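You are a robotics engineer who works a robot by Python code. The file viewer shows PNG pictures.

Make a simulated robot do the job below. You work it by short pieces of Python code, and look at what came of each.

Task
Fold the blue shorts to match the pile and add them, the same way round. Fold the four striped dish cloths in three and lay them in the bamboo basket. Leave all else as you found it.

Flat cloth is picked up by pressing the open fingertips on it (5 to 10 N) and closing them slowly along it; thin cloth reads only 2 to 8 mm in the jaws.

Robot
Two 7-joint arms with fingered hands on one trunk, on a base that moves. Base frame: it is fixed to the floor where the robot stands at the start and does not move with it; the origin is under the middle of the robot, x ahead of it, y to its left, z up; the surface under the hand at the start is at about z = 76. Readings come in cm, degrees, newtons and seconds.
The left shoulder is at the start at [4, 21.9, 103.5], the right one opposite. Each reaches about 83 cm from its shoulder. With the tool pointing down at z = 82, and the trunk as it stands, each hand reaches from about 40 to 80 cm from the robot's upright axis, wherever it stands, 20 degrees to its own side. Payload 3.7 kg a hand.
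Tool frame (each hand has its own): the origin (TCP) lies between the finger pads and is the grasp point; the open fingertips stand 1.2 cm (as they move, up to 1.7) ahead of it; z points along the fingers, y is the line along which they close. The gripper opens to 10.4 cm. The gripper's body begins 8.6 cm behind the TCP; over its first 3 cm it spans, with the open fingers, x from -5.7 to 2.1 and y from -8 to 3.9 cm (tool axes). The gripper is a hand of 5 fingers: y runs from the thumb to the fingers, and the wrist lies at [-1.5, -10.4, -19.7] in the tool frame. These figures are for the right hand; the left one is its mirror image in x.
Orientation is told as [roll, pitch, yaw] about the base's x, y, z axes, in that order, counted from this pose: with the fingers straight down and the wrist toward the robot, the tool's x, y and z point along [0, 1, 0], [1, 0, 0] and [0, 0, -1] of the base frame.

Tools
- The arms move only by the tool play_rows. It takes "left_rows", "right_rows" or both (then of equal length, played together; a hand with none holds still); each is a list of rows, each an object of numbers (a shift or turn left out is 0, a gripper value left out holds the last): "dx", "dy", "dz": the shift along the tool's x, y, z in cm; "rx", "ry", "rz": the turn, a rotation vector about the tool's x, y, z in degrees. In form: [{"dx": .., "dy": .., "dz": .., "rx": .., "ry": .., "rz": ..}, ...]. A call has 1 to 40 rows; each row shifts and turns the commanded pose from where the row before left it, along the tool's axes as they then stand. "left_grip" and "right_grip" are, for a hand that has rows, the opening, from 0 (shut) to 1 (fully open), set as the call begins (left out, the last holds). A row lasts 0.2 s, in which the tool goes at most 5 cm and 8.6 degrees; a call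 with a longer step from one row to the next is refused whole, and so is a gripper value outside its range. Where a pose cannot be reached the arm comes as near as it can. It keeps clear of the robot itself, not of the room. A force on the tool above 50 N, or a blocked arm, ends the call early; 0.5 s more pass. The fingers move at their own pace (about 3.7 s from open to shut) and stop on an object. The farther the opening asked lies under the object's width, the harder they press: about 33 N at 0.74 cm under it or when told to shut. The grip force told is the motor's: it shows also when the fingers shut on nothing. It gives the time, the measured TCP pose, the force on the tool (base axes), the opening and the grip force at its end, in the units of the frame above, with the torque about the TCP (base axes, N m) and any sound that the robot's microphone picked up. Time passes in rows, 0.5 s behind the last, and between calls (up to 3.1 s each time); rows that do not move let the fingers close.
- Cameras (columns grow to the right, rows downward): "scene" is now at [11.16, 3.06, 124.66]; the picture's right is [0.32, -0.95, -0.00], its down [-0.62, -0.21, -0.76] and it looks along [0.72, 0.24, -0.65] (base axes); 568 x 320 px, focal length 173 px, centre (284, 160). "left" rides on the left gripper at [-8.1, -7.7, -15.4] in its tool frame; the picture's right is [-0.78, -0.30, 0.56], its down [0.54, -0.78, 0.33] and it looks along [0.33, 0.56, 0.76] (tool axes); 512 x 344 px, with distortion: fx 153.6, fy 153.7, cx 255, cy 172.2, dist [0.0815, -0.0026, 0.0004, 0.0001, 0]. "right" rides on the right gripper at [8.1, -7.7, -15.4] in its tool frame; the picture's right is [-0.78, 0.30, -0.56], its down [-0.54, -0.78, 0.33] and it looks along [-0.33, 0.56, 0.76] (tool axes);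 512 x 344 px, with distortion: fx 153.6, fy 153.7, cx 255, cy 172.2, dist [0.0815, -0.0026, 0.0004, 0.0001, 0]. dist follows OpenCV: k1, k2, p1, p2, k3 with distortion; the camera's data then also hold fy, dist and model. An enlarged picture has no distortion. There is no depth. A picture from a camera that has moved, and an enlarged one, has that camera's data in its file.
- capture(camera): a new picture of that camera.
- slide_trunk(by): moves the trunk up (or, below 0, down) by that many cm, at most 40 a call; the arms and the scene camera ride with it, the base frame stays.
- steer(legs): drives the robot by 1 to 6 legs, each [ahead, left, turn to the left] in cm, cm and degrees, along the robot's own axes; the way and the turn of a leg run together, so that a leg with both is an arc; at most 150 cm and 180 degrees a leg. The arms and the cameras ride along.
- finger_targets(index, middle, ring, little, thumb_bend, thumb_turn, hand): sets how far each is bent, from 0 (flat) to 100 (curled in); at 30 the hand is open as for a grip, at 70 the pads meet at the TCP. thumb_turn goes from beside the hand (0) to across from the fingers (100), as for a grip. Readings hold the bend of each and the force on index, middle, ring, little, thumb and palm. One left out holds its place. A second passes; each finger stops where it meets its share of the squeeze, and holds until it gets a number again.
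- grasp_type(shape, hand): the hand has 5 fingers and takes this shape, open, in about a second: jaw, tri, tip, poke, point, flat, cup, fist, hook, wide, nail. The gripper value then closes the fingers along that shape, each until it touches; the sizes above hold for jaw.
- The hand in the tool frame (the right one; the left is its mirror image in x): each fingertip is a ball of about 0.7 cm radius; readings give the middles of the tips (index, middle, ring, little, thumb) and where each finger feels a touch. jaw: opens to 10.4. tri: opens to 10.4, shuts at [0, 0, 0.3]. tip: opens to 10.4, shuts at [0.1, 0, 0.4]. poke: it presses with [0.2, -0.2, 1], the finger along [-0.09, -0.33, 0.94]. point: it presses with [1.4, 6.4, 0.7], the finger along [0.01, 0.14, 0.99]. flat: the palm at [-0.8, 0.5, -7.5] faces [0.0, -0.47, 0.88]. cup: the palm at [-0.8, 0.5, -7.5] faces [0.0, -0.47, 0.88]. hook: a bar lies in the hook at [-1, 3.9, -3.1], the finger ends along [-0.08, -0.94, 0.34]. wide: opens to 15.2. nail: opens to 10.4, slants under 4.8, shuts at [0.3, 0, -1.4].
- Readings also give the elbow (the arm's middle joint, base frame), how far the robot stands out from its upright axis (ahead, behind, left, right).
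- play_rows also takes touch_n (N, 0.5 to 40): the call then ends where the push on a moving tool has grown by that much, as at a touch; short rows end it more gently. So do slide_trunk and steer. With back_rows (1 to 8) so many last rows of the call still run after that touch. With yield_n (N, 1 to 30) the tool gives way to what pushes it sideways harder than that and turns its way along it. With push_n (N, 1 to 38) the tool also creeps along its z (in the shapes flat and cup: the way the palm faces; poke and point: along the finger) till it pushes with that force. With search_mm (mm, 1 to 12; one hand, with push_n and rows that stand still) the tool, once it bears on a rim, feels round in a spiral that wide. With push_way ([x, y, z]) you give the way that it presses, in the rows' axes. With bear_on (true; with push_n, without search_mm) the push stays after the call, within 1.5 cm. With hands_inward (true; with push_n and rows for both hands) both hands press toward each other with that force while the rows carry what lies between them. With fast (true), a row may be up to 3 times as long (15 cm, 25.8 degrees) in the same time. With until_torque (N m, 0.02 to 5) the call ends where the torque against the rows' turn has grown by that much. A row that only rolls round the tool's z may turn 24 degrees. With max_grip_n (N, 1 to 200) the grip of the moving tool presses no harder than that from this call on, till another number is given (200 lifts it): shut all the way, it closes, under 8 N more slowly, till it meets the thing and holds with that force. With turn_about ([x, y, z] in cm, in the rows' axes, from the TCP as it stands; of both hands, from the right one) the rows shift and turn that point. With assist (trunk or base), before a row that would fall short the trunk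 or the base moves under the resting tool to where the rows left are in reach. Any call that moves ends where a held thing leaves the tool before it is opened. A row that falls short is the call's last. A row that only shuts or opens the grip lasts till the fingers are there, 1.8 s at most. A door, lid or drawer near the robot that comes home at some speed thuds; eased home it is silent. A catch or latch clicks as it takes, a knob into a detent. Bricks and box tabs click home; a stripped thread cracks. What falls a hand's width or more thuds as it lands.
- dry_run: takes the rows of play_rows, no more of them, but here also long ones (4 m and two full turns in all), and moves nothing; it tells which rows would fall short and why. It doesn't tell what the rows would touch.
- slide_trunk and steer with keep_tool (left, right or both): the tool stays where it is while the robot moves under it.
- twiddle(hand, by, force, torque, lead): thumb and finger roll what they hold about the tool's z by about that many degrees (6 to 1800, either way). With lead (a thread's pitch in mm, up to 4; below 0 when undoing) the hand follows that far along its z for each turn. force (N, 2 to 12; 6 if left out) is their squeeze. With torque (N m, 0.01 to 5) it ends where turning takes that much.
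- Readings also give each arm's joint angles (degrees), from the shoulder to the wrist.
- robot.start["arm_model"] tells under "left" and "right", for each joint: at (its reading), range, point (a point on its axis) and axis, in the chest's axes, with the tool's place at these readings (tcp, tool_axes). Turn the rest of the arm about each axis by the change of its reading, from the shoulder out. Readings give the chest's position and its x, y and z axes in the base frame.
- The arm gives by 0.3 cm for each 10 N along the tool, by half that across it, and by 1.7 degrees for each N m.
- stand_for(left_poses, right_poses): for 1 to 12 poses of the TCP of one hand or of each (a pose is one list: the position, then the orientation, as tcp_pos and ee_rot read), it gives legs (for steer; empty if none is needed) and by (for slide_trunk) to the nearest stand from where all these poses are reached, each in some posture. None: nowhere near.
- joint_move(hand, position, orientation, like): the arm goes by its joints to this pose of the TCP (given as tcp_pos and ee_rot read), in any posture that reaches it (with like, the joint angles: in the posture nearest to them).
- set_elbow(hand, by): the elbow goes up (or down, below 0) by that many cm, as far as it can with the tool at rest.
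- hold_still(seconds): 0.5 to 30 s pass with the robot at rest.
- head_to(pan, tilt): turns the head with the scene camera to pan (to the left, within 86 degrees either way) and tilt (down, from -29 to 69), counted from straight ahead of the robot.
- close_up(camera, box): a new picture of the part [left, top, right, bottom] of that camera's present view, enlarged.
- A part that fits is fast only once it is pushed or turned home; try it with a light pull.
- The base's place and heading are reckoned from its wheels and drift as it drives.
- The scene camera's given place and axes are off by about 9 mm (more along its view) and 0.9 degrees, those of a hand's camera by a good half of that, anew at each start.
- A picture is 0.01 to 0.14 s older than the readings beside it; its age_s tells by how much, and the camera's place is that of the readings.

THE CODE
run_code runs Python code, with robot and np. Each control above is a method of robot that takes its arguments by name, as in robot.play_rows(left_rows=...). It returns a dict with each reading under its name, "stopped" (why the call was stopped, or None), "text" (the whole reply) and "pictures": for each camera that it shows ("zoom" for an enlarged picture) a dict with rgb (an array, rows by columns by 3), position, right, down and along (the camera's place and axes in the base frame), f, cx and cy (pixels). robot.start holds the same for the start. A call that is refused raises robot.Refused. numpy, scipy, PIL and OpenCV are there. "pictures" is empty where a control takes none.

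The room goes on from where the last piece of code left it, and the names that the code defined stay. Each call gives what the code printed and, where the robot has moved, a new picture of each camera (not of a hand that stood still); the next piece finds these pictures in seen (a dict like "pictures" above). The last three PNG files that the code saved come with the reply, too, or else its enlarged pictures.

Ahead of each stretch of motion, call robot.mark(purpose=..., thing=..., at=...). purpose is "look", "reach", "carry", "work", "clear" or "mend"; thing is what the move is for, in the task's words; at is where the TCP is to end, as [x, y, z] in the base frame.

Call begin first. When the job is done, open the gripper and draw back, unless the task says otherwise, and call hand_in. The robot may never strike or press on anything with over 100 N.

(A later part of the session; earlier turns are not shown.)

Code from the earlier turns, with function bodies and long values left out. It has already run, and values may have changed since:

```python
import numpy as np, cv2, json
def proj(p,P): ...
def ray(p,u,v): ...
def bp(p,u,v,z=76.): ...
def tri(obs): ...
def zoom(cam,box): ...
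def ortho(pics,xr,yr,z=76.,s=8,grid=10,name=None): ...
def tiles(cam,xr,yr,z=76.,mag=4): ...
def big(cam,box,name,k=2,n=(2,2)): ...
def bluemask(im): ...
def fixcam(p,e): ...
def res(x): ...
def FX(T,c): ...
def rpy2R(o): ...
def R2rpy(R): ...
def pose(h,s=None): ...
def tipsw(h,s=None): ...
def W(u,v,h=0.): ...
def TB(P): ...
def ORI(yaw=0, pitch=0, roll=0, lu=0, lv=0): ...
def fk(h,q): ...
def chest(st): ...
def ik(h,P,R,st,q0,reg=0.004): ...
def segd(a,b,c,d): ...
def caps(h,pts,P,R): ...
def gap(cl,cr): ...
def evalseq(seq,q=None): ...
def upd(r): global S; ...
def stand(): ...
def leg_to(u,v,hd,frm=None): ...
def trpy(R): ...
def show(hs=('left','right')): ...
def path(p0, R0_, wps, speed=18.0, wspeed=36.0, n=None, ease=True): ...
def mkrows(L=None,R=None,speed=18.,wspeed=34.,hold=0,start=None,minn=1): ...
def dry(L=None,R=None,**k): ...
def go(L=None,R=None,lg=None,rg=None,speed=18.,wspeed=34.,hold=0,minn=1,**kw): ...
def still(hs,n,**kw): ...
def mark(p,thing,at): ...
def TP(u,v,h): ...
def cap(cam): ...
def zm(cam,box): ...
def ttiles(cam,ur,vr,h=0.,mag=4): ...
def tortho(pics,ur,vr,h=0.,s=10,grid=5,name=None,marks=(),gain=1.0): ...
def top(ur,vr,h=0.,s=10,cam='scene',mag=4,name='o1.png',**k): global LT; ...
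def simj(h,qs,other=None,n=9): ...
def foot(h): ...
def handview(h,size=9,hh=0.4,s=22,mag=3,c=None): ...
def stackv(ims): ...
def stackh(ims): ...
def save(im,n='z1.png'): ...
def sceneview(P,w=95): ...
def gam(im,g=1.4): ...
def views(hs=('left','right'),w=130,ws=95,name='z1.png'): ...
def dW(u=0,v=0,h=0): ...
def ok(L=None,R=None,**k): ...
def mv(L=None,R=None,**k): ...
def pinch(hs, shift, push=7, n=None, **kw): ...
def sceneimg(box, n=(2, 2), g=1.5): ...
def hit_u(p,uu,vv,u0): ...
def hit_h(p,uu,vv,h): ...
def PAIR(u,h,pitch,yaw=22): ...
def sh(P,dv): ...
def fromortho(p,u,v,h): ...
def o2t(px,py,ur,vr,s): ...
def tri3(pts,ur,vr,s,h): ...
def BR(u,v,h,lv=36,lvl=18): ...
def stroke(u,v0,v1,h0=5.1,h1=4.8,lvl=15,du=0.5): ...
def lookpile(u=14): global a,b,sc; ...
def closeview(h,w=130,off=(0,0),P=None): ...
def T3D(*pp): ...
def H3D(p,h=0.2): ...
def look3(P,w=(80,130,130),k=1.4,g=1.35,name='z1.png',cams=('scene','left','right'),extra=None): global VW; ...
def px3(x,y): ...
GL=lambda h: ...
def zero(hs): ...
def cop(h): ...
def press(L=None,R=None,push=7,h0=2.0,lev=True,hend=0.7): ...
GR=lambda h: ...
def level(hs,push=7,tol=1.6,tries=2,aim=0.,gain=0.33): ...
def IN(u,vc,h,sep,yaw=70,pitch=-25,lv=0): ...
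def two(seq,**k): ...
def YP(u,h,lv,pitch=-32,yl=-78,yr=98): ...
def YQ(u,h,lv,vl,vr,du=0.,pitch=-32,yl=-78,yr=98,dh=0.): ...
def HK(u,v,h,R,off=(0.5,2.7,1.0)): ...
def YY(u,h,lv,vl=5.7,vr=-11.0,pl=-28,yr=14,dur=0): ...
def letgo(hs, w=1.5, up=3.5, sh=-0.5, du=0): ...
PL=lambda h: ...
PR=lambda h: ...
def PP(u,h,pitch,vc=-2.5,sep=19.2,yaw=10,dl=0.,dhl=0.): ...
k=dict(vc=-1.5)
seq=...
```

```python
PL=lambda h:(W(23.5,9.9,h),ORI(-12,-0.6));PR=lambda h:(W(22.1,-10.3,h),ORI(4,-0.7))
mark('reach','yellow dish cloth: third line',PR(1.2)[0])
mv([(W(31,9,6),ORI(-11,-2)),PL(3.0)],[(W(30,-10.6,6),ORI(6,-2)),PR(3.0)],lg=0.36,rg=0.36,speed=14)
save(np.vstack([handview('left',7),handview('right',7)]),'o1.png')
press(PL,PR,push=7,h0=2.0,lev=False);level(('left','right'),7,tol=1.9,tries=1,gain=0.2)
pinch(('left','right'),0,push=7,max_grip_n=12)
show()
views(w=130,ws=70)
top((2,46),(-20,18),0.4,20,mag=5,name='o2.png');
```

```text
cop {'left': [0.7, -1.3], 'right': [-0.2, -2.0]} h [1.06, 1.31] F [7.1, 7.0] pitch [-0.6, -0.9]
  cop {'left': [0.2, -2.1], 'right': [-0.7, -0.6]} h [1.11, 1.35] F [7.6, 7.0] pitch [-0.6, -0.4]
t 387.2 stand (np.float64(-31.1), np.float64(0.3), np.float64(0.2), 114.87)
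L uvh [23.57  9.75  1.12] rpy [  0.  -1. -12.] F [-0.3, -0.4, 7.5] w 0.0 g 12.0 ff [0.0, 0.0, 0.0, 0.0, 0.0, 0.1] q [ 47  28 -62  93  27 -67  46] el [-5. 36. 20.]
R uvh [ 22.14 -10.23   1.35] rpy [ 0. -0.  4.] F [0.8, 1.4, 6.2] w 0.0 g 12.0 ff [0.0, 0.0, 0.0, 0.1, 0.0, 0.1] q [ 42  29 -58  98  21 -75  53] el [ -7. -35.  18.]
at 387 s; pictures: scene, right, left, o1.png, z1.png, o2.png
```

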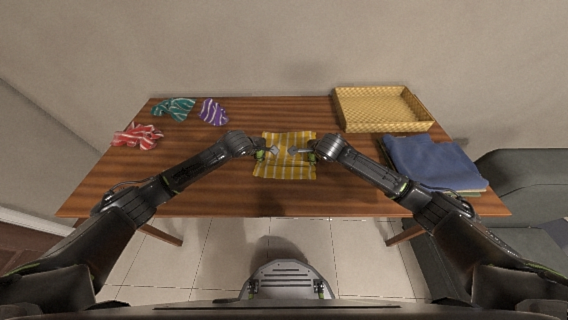

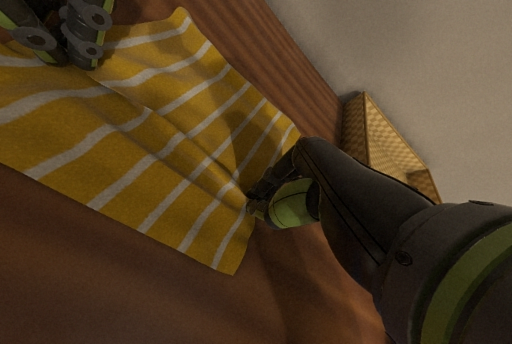

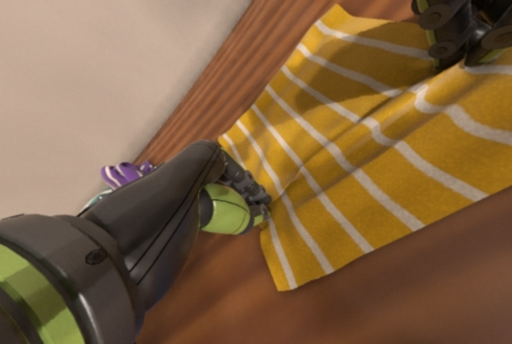

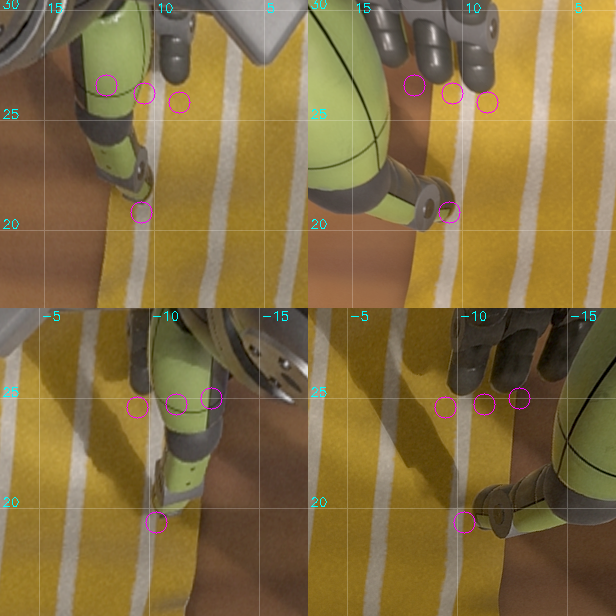

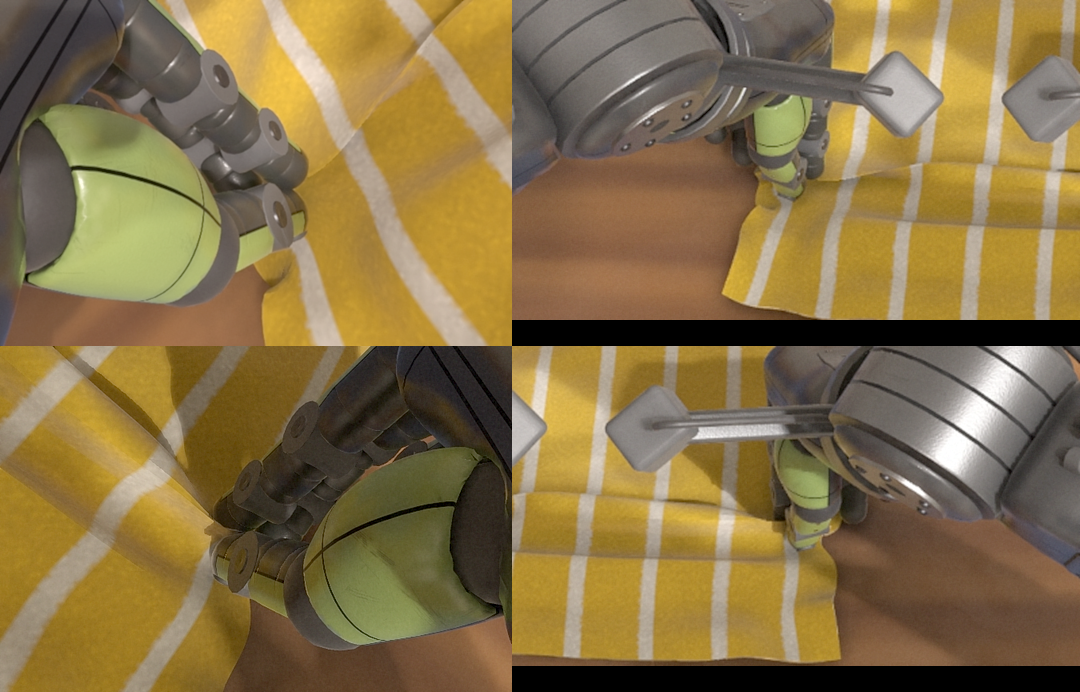

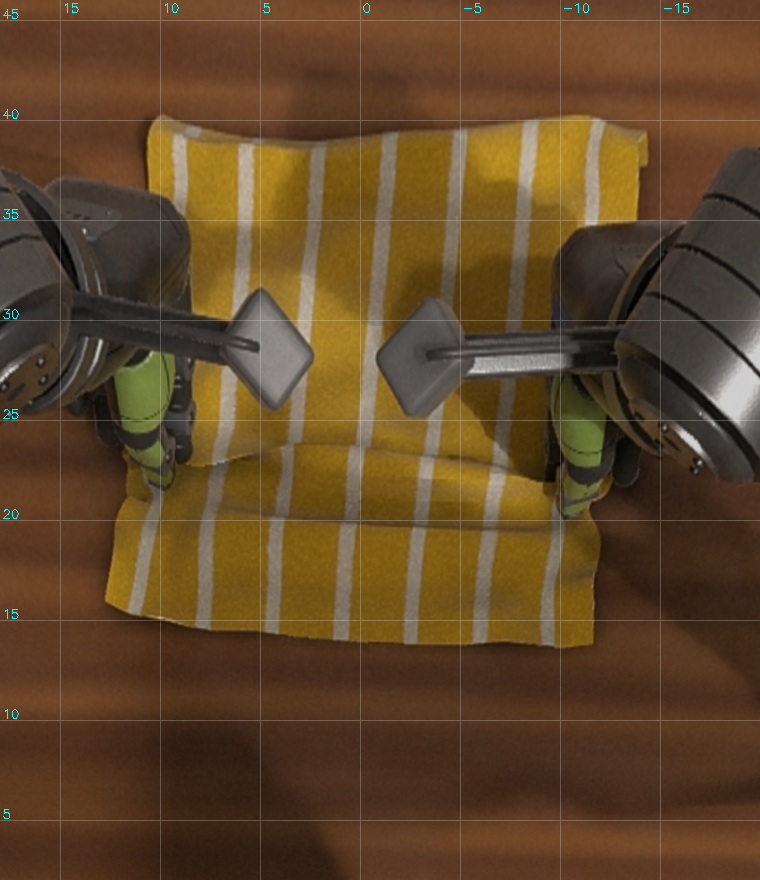

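```python
k=dict(vc=-0.3,sep=20.0)
seq=[((W(24.5,9.75,9),ORI(-11,0,0,lv=-3)),(W(23.5,-10.25,9),ORI(5,0,0,lv=-3))),PP(28,20,-10,yaw=9,**k),PP(33,31,-22,yaw=9,**k)]
evalseq([(stand(),)+s for s in seq])
mark('carry','yellow dish cloth',seq[-1][1][0])
two(seq,speed=15,hold=3)
show()
q=sceneimg((200,40,380,200));save(gam(q['rgb']),'o1.png')
look3(W(33,0,20),w=(150,260,260))
```

```text
(np.float64(-31.1), np.float64(0.3), np.float64(0.2), 114.87)  l e=0.0/0 q=[ 54  29 -60  98  31 -75  46] el=[-4 36 22] r e=0.0/0 q=[ 50  29 -56 101  26 -81  50] el=[ -5 -36  21] gap -0.3
(np.float64(-31.1), np.float64(0.3), np.float64(0.2), 114.87)  l e=0.0/0 q=[ 64  27 -56  98  33 -81  45] el=[-1 35 27] r e=0.0/0 q=[ 62  28 -53  99  33 -82  43] el=[ -1 -35  26] gap 0.0
(np.float64(-31.1), np.float64(0.3), np.float64(0.2), 114.87)  l e=0.0/0 q=[ 75  25 -54  92  31 -78  42] el=[ 1 34 32] r e=0.0/0 q=[ 72  26 -51  93  31 -79  39] el=[  1 -34  31] gap 0.0
left off target by 0.5 cm 0 deg
t 390.3 stand (np.float64(-31.1), np.float64(0.3), np.float64(0.2), 114.82)
L uvh [33.03  9.74 30.49] rpy [  4. -21. -10.] F [-0.2, 0.2, 0.0] w 0.0 g 12.8 ff [0.0, 0.1, 0.0, 0.0, 0.0, 0.0] q [ 73  24 -53  94  30 -80  41] el [ 2. 34. 31.]
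R uvh [ 33.14 -10.29  30.56] rpy [ -4. -22.  10.] F [1.2, -0.2, -0.9] w 0.0 g 12.1 ff [0.0, 0.1, 0.0, 0.0, 0.0, 0.0] q [ 70  26 -49  95  30 -80  38] el [  1. -34.  30.]
at 392 s; pictures: scene, right, left, o1.png, z1.png
```

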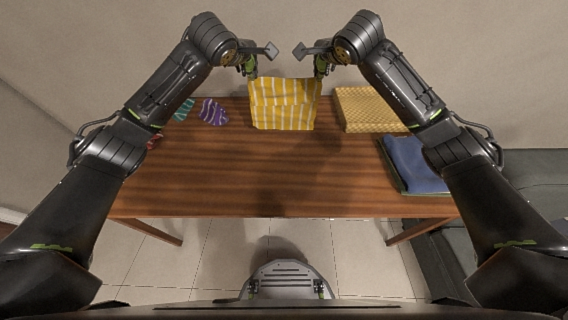

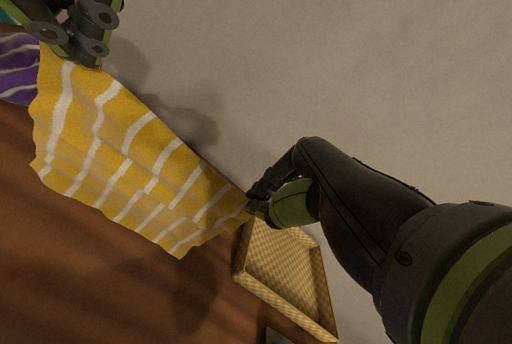

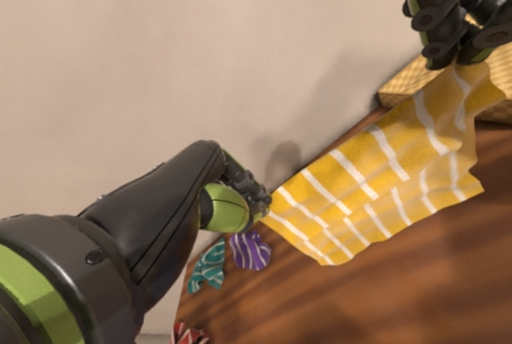

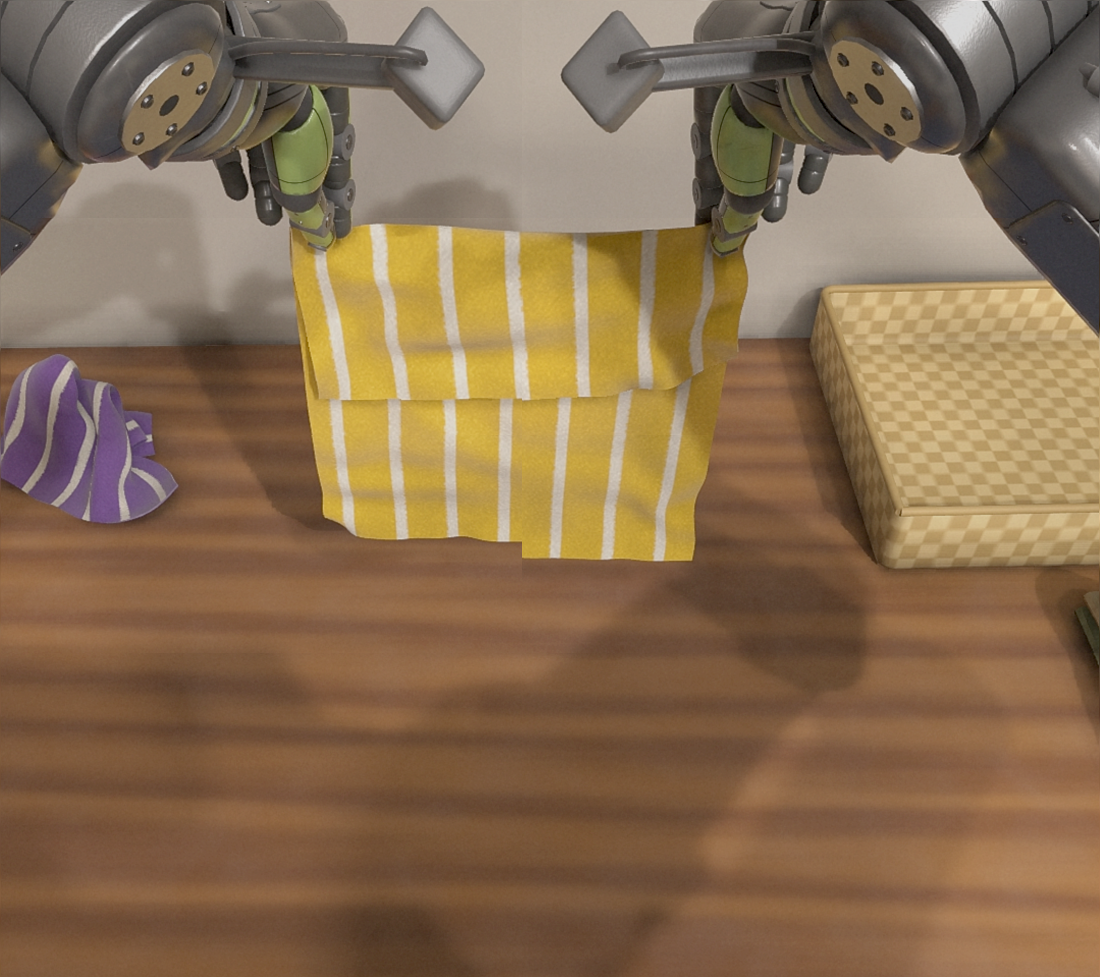

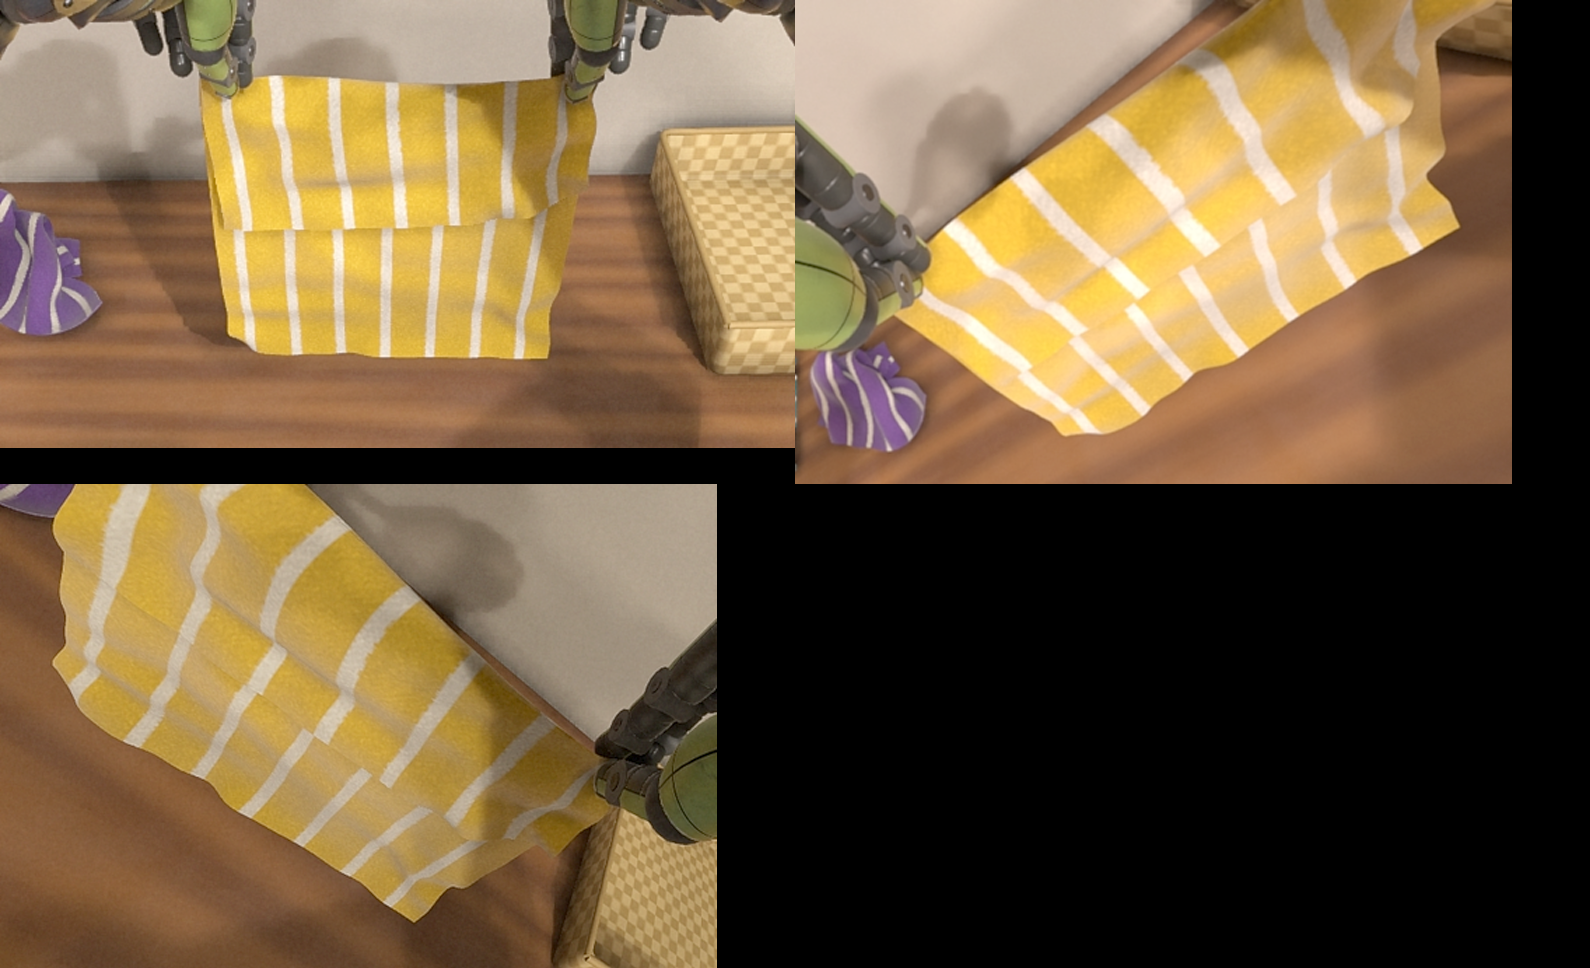

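```python
T3D((385,357),(1243,352),(243,813));T3D((398,228),(1212,248),(320,737));T3D((548,358),(1459,226),(415,921));T3D((228,333),(1062,435),(53,662))
mark('carry','yellow dish cloth',W(43,-54.6,30.5))
r=upd(robot.steer(legs=[leg_to(-21.3,-44,0)]))
show()
top((0,72),(-80,-15),0.8,12,mag=4,name='o2.png')
q=sceneimg((200,40,400,220));save(gam(q['rgb']),'o1.png')
```

```text
[32.66  1.07  8.43] [0.06 0.14 0.19]
[31.72 -0.27 20.73] [0.27 0.26 0.16]
[ 32.79 -11.52   7.96] [0.02 0.15 0.16]
[33.04 12.84 10.59] [0.03 0.13 0.13]
t 395.5 stand (np.float64(-21.1), np.float64(-44.6), np.float64(0.3), 114.86)
L uvh [ 43.2  -35.44  30.48] rpy [  4. -21. -10.] F [-0.1, 0.0, 0.0] w 0.0 g 11.8 ff [0.0, 0.0, 0.0, 0.0, 0.0, 0.0] q [ 73  24 -53  94  30 -80  41] el [ 12. -11.  31.]
R uvh [ 43.14 -55.45  30.55] rpy [ -4. -22.  10.] F [1.2, -0.3, -0.7] w 0.0 g 11.9 ff [0.0, 0.0, 0.0, 0.0, 0.1, 0.0] q [ 71  26 -49  95  30 -81  38] el [ 11. -79.  30.]
at 397 s; pictures: scene, right, left, o2.png, o1.png
```

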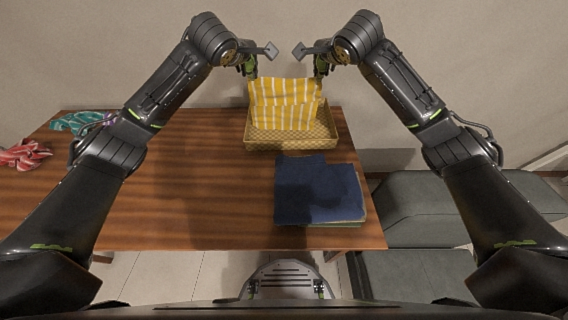

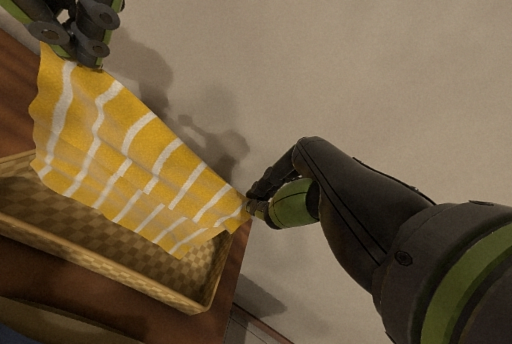

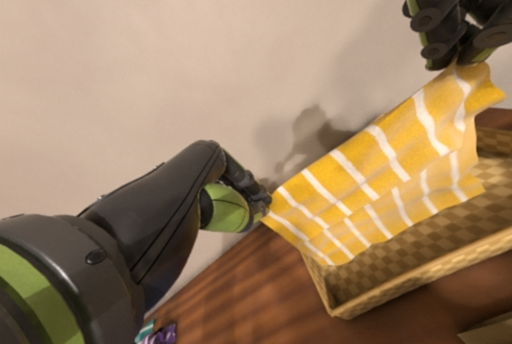

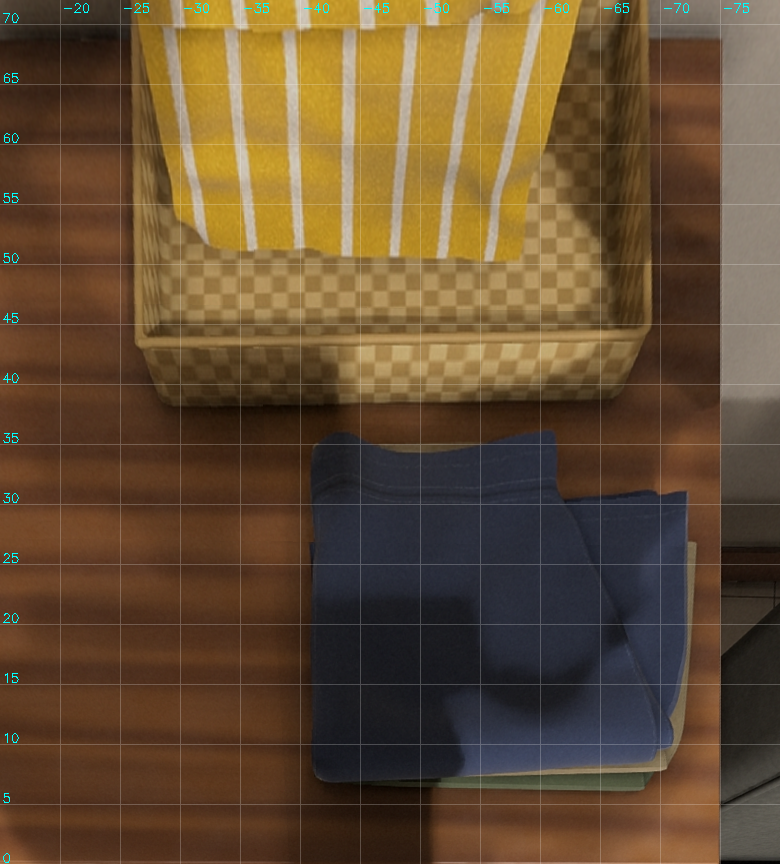

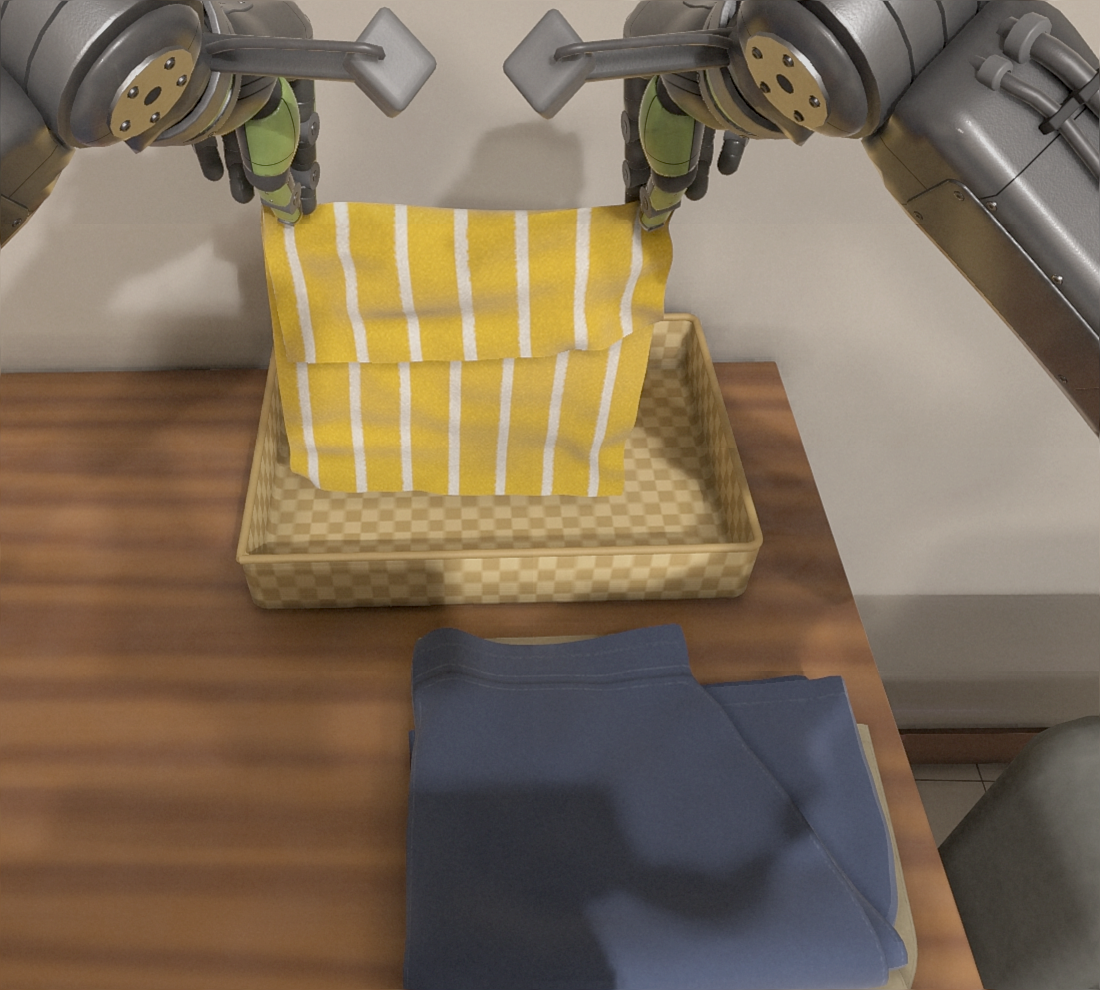

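```python
def BP(u,h,pitch,vc=-47.4,sep=20.0,yaw=9,du=0.,dh=0.): return (W(u-du/2,vc+sep/2,h-dh/2),ORI(-yaw,0,0,lv=pitch)),(W(u+du/2,vc-sep/2,h+dh/2),ORI(yaw,0,0,lv=pitch))
for um,pm in [(60.3,-36),(59.5,-34),(60.5,-42)]:
    seq=[BP(49.5,24,-26,dh=0.8),BP(52,21,-29,dh=0.8),BP(56,17,-33,dh=0.8),BP(um,12.5,pm,dh=0.8),BP(58.3,8.5,-34,dh=0.6),BP(55.5,5.5,-32,du=-0.5,dh=0.3),BP(52.5,2.8,-30,du=-0.8)]
    evalseq([(stand(),)+s for s in seq]);print(ok([s[0] for s in seq],[s[1] for s in seq]))
```

```text
(np.float64(-21.1), np.float64(-44.6), np.float64(0.3), 114.86)  l e=0.0/0 q=[ 69  17 -57  76  20 -61  42] el=[ 12 -15  28] r e=0.0/0 q=[ 66  24 -51  80  24 -61  35] el=[ 10 -78  28] gap 0.1
(np.float64(-21.1), np.float64(-44.6), np.float64(0.3), 114.86)  l e=0.0/0 q=[ 67  15 -58  69  15 -52  43] el=[ 12 -16  27] r e=0.0/0 q=[ 64  22 -52  73  19 -52  36] el=[ 10 -77  26] gap 0.1
(np.float64(-21.1), np.float64(-44.6), np.float64(0.3), 114.86)  l e=0.0/0 q=[ 66  10 -59  53   7 -38  47] el=[ 12 -19  26] r e=0.0/0 q=[ 63  17 -52  58  12 -37  38] el=[ 11 -74  25] gap 0.1
(np.float64(-21.1), np.float64(-44.6), np.float64(0.3), 114.86)  l e=0.2/0 q=[ 72  -7 -61  10  -7 -11  61] el=[ 13 -28  30] r e=0.0/0 q=[ 66   5 -52  29   5 -17  40] el=[ 12 -68  27] gap 0.1
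(np.float64(-21.1), np.float64(-44.6), np.float64(0.3), 114.86)  l e=0.0/0 q=[ 66  -3 -62  20  -9 -16  63] el=[ 12 -26  27] r e=0.0/0 q=[ 61   7 -51  34   1 -18  43] el=[ 11 -69  24] gap 0.0
(np.float64(-21.1), np.float64(-44.6), np.float64(0.3), 114.86)  l e=0.0/0 q=[ 60   3 -63  34  -8 -23  63] el=[ 11 -23  24] r e=0.0/0 q=[ 54  11 -50  45  -2 -23  45] el=[  9 -71  21] gap 0.0
(np.float64(-21.1), np.float64(-44.6), np.float64(0.3), 114.86)  l e=0.0/0 q=[ 56   7 -64  44  -8 -28  63] el=[  9 -20  22] r e=0.0/0 q=[ 48  14 -49  54  -4 -27  47] el=[  7 -73  19] gap 0.1
True
(np.float64(-21.1), np.float64(-44.6), np.float64(0.3), 114.86)  l e=0.0/0 q=[ 69  17 -57  76  20 -61  42] el=[ 12 -15  28] r e=0.0/0 q=[ 66  24 -51  80  24 -61  35] el=[ 10 -78  28] gap 0.1
(np.float64(-21.1), np.float64(-44.6), np.float64(0.3), 114.86)  l e=0.0/0 q=[ 67  15 -58  69  15 -52  43] el=[ 12 -16  27] r e=0.0/0 q=[ 64  22 -52  73  19 -52  36] el=[ 10 -77  26] gap 0.1
(np.float64(-21.1), np.float64(-44.6), np.float64(0.3), 114.86)  l e=0.0/0 q=[ 66  10 -59  53   7 -38  47] el=[ 12 -19  26] r e=0.0/0 q=[ 63  17 -52  58  12 -37  38] el=[ 11 -74  25] gap 0.1
(np.float64(-21.1), np.float64(-44.6), np.float64(0.3), 114.86)  l e=0.0/0 q=[ 70  -3 -60  21   2 -18  51] el=[ 13 -26  28] r e=0.0/0 q=[ 66   8 -53  34  10 -21  37] el=[ 12 -69  27] gap 0.1
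(np.float64(-21.1), np.float64(-44.6), np.float64(0.3), 114.86)  l e=0.0/0 q=[ 66  -3 -59  21 -10 -16  61] el=[ 12 -26  26] r e=0.0/0 q=[ 61   7 -50  34   1 -18  43] el=[ 11 -69  24] gap 0.0
(np.float64(-21.1), np.float64(-44.6), np.float64(0.3), 114.86)  l e=0.0/0 q=[ 60   3 -60  34  -9 -23  61] el=[ 11 -23  23] r e=0.0/0 q=[ 54  11 -49  45  -2 -23  45] el=[  9 -71  21] gap 0.0
(np.float64(-21.1), np.float64(-44.6), np.float64(0.3), 114.86)  l e=0.0/0 q=[ 55   7 -61  44  -9 -28  61] el=[  9 -21  21] r e=0.0/0 q=[ 48  14 -49  54  -4 -27  46] el=[  7 -72  19] gap 0.1
True
(np.float64(-21.1), np.float64(-44.6), np.float64(0.3), 114.86)  l e=0.0/0 q=[ 69  17 -57  76  20 -61  42] el=[ 12 -15  28] r e=0.0/0 q=[ 66  24 -51  80  24 -61  35] el=[ 10 -78  28] gap 0.1
(np.float64(-21.1), np.float64(-44.6), np.float64(0.3), 114.86)  l e=0.0/0 q=[ 67  15 -58  69  15 -52  43] el=[ 12 -16  27] r e=0.0/0 q=[ 64  22 -52  73  19 -52  36] el=[ 10 -77  26] gap 0.1
(np.float64(-21.1), np.float64(-44.6), np.float64(0.3), 114.86)  l e=0.0/0 q=[ 66  10 -59  53   7 -38  47] el=[ 12 -19  26] r e=0.0/0 q=[ 63  17 -52  58  12 -37  38] el=[ 11 -74  25] gap 0.1
(np.float64(-21.1), np.float64(-44.6), np.float64(0.3), 114.86)  l e=0.2/0 q=[ 70  -5 -68  13 -41 -12 100] el=[ 12 -27  28] r e=0.0/0 q=[ 61   3 -37  30 -19 -12  48] el=[ 11 -67  25] gap 0.1
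(np.float64(-21.1), np.float64(-44.6), np.float64(0.3), 114.86)  l e=0.0/0 q=[ 68  -2 -75  20  -5 -16  72] el=[ 12 -25  27] r e=0.0/0 q=[ 60   6 -46  34   1 -18  38] el=[ 11 -68  24] gap 0.0
(np.float64(-21.1), np.float64(-44.6), np.float64(0.3), 114.86)  l e=0.0/0 q=[ 64   4 -75  34  -5 -23  73] el=[ 11 -22  25] r e=0.0/0 q=[ 53  10 -45  45  -2 -23  40] el=[  9 -70  21] gap 0.0
(np.float64(-21.1), np.float64(-44.6), np.float64(0.3), 114.86)  l e=0.0/0 q=[ 60   9 -76  44  -6 -29  73] el=[ 10 -20  23] r e=0.0/0 q=[ 47  13 -45  54  -4 -27  42] el=[  7 -72  18] gap 0.1
True
at 397 s; pictures: scene
```

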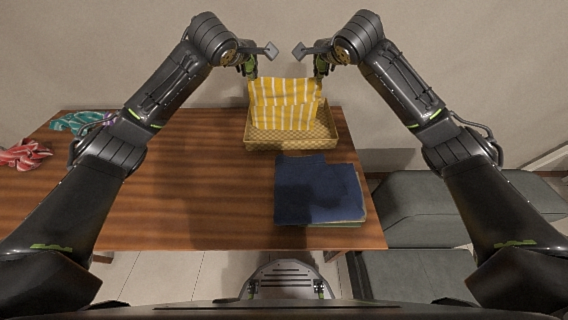

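```python
seq=[BP(48.5,26,-25,dh=0.7),BP(50.8,22.6,-28,dh=0.8),BP(53,20.2,-30,dh=0.8),BP(56.5,16.5,-33,dh=0.8),BP(59.8,12.6,-34,dh=0.8)]
mark('work','yellow dish cloth: fold it into the bamboo basket',W(52.5,-57.4,2.8))
two(seq,speed=11,hold=2)
show()
top((34,72),(-70,-25),0.8,20,mag=5,name='o2.png')
look3(W(57,-47.4,4),w=(100,260,260))
```

```text
t 400.6 stand (np.float64(-21.1), np.float64(-44.6), np.float64(0.3), 114.81)
L uvh [ 59.74 -37.4   12.25] rpy [  6. -34. -11.] F [0.1, 0.4, -0.1] w 0.0 g 11.9 ff [0.0, 0.0, 0.0, 0.0, 0.0, 0.0] q [ 67   1 -58  30   0 -23  50] el [ 13. -24.  27.]
R uvh [ 59.93 -57.4   13.04] rpy [ -6. -34.  11.] F [1.9, -0.4, -0.7] w 0.0 g 11.9 ff [0.1, 0.1, 0.0, 0.1, 0.0, 0.0] q [ 64   9 -51  38   9 -23  36] el [ 12. -70.  26.]
at 401 s; pictures: scene, right, left, o2.png, z1.png
```

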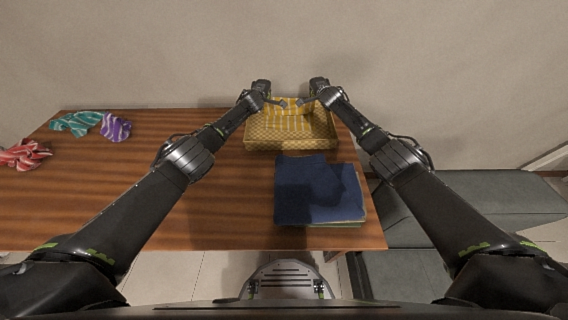

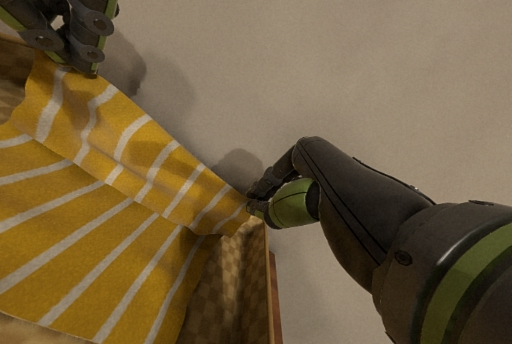

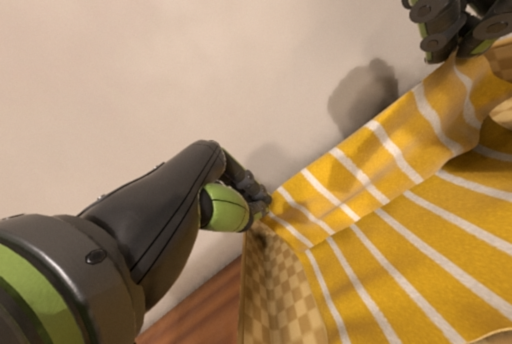

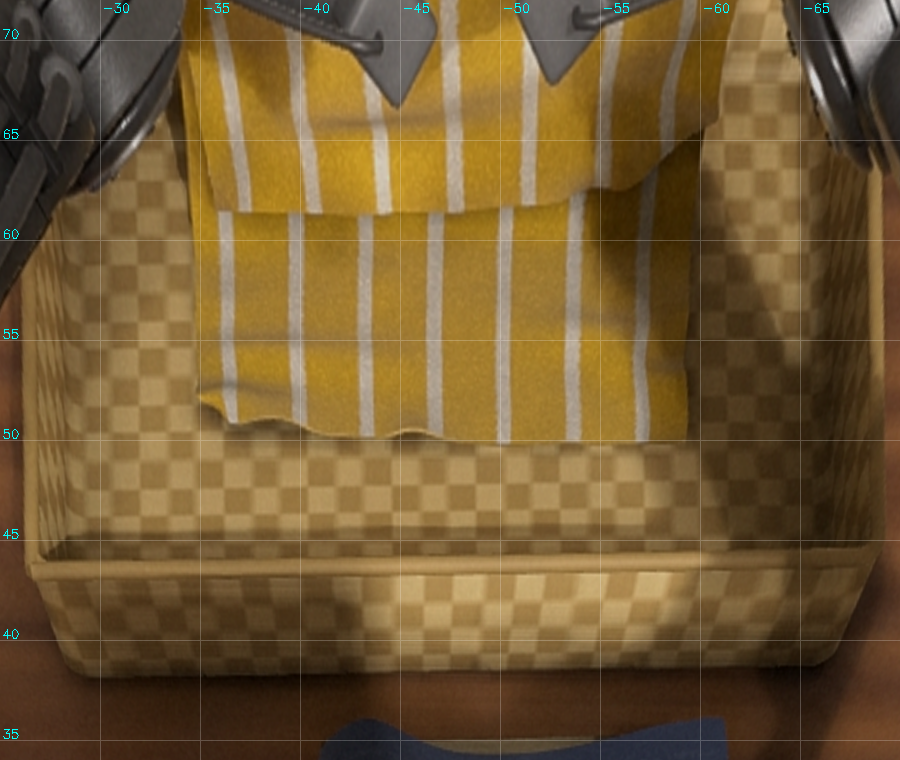

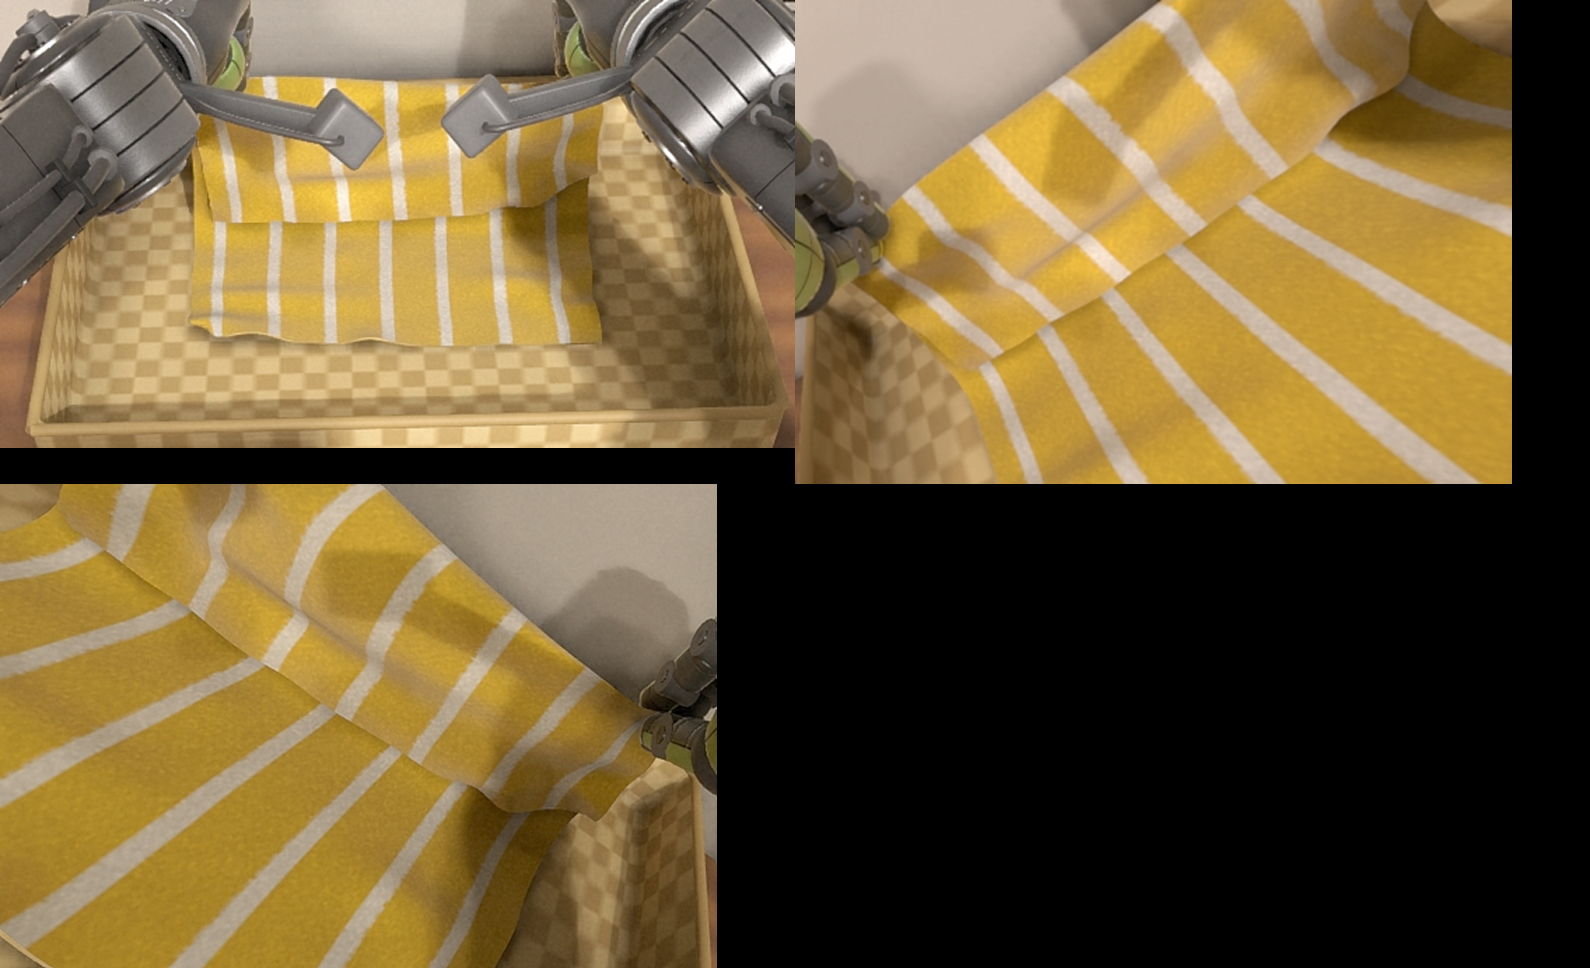

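```python
k=dict(vc=-47.2)
seq=[BP(59.4,10.8,-34,dh=0.8,**k),BP(56.8,10.0,-33,dh=0.7,du=-0.2,**k),BP(53.7,7.9,-31,dh=0.5,du=-0.5,**k),BP(51.8,5.2,-29,dh=0.2,du=-0.7,**k),BP(51.0,3.3,-27,du=-0.8,**k)]
two(seq,speed=8,hold=1)
show()
top((34,72),(-70,-25),1.5,20,mag=5,name='o2.png')
look3(W(55,-47.4,2),w=(100,260,260))
```

```text
t 404.2 stand (np.float64(-21.1), np.float64(-44.6), np.float64(0.3), 114.89)
L uvh [ 51.44 -37.17   3.28] rpy [  4. -27. -10.] F [-0.3, 0.4, 0.1] w 0.0 g 11.9 ff [0.0, 0.0, 0.0, 0.0, 0.0, 0.1] q [ 52  11 -59  56  -2 -35  54] el [  9. -18.  20.]
R uvh [ 50.55 -57.16   3.29] rpy [ -5. -27.  10.] F [1.5, -0.5, -0.5] w 0.0 g 11.8 ff [0.1, 0.0, 0.0, 0.0, 0.0, 0.0] q [ 47  17 -50  63   1 -35  44] el [  7. -74.  18.]
at 406 s; pictures: scene, right, left, o2.png, z1.png
```

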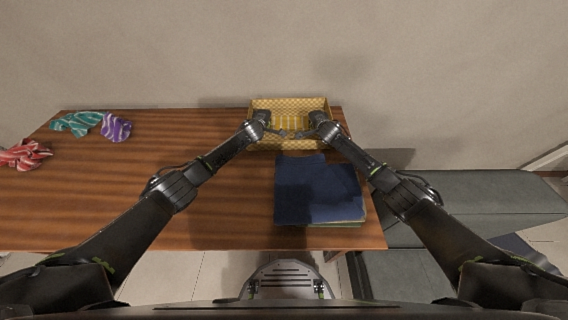

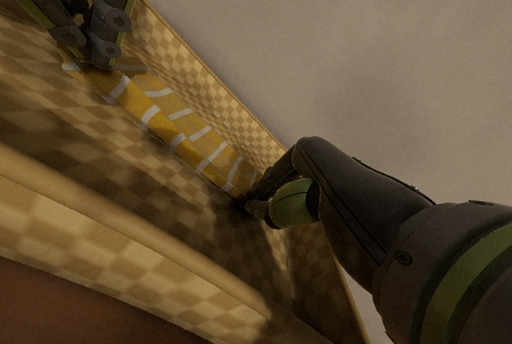

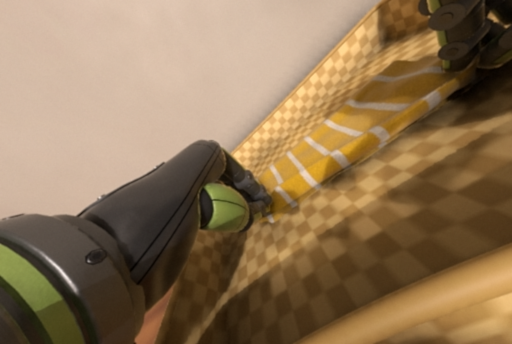

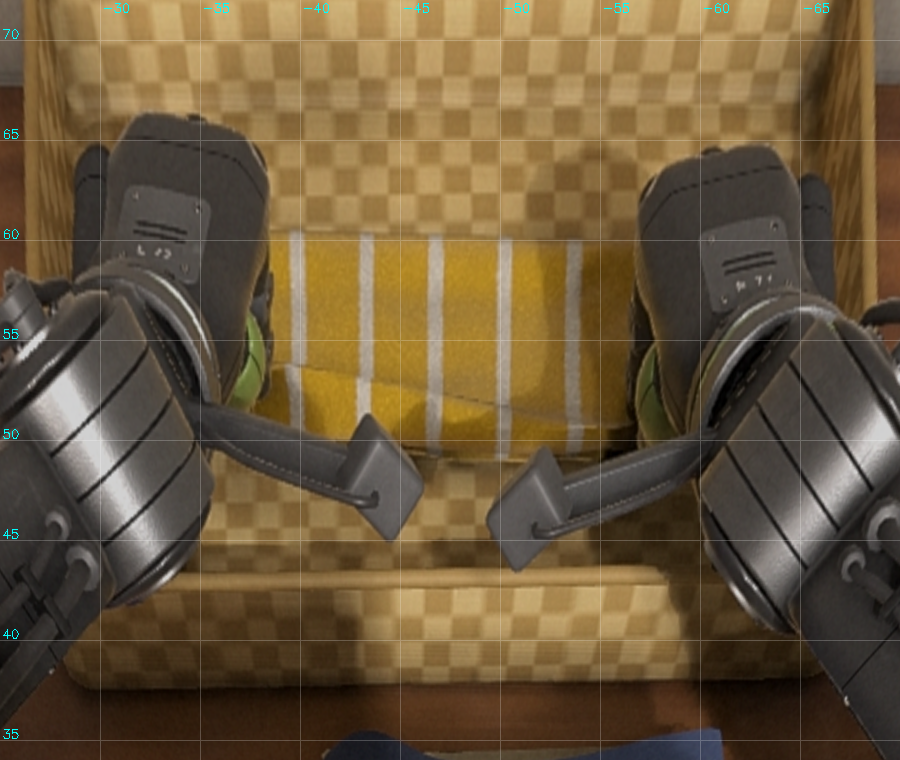

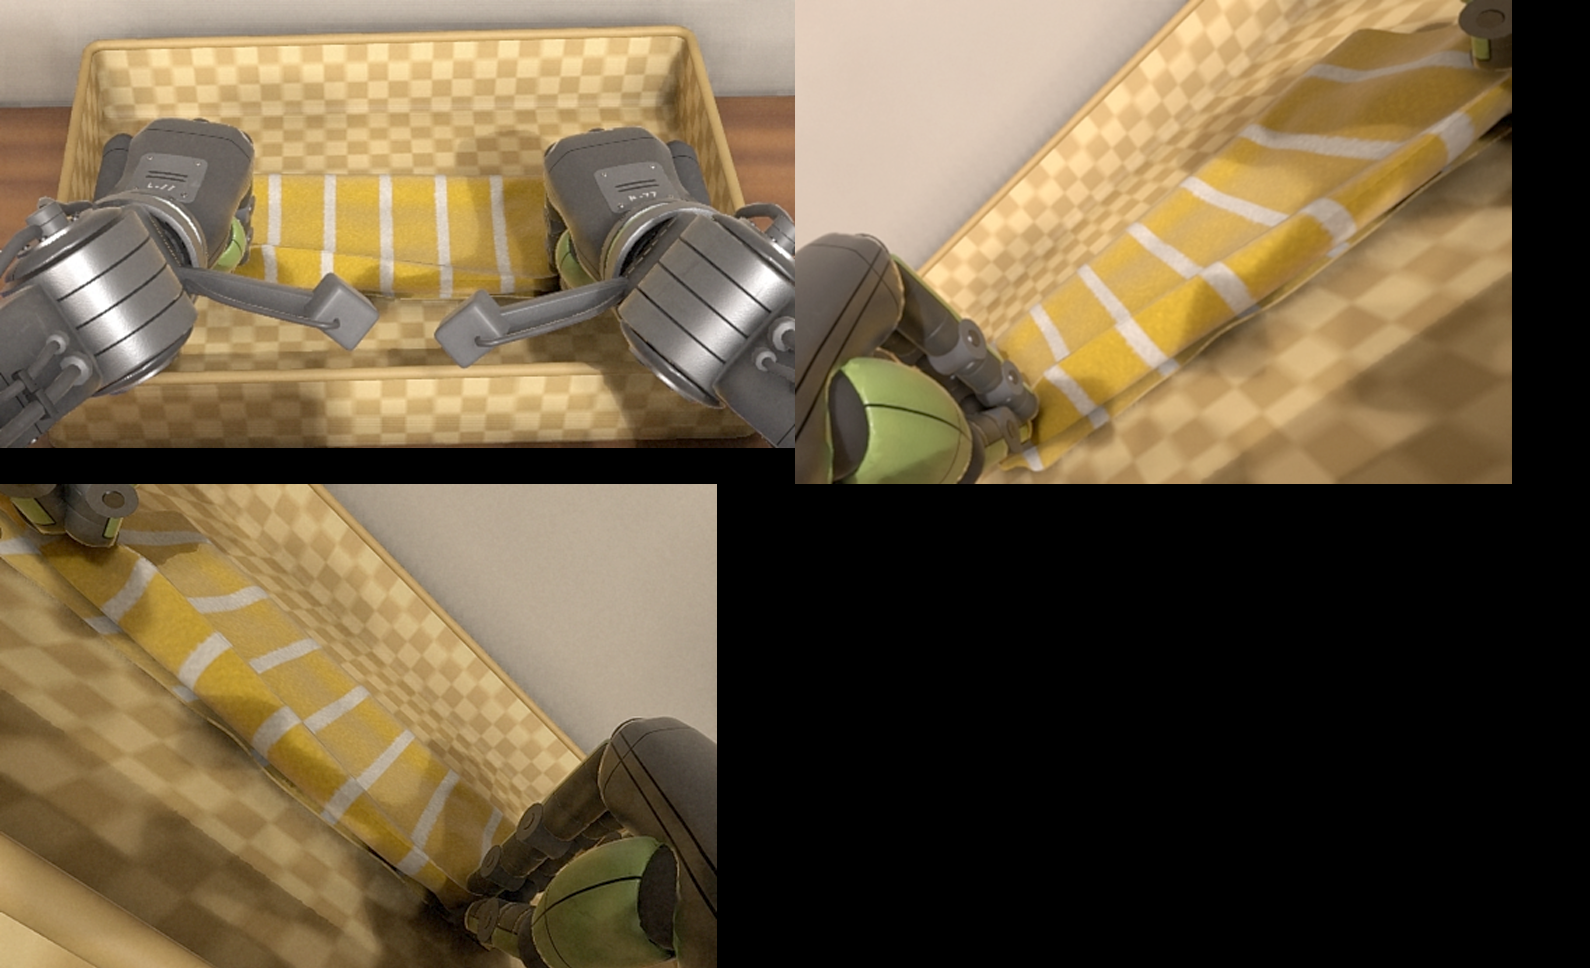

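```python
mark('clear','yellow dish cloth',W(46,-57,14))
letgo(('left','right'),w=1.7,sh=-0.3,up=4.5,du=-2.5)
save(top((34,72),(-70,-25),1.5,20,mag=5,name=None),'o1.png')
look3(W(54,-47.4,2),w=(100,260,260))
show()
```

```text
t 408.4 stand (np.float64(-21.1), np.float64(-44.6), np.float64(0.3), 114.84)
L uvh [ 48.72 -37.16   7.64] rpy [  4. -27. -10.] F [0.2, 0.5, 0.0] w 1.71 g 0.1 ff [0.0, 0.0, 0.0, 0.1, 0.0, 0.1] q [ 52  17 -58  72   1 -46  52] el [  8. -15.  20.]
R uvh [ 47.74 -57.29   7.6 ] rpy [ -5. -27.  10.] F [1.4, -0.6, -0.8] w 1.71 g 0.0 ff [0.0, 0.0, 0.0, 0.1, 0.0, 0.0] q [ 46  23 -50  78   4 -46  44] el [  6. -77.  19.]
at 408 s; pictures: scene, right, left, o1.png, z1.png
```

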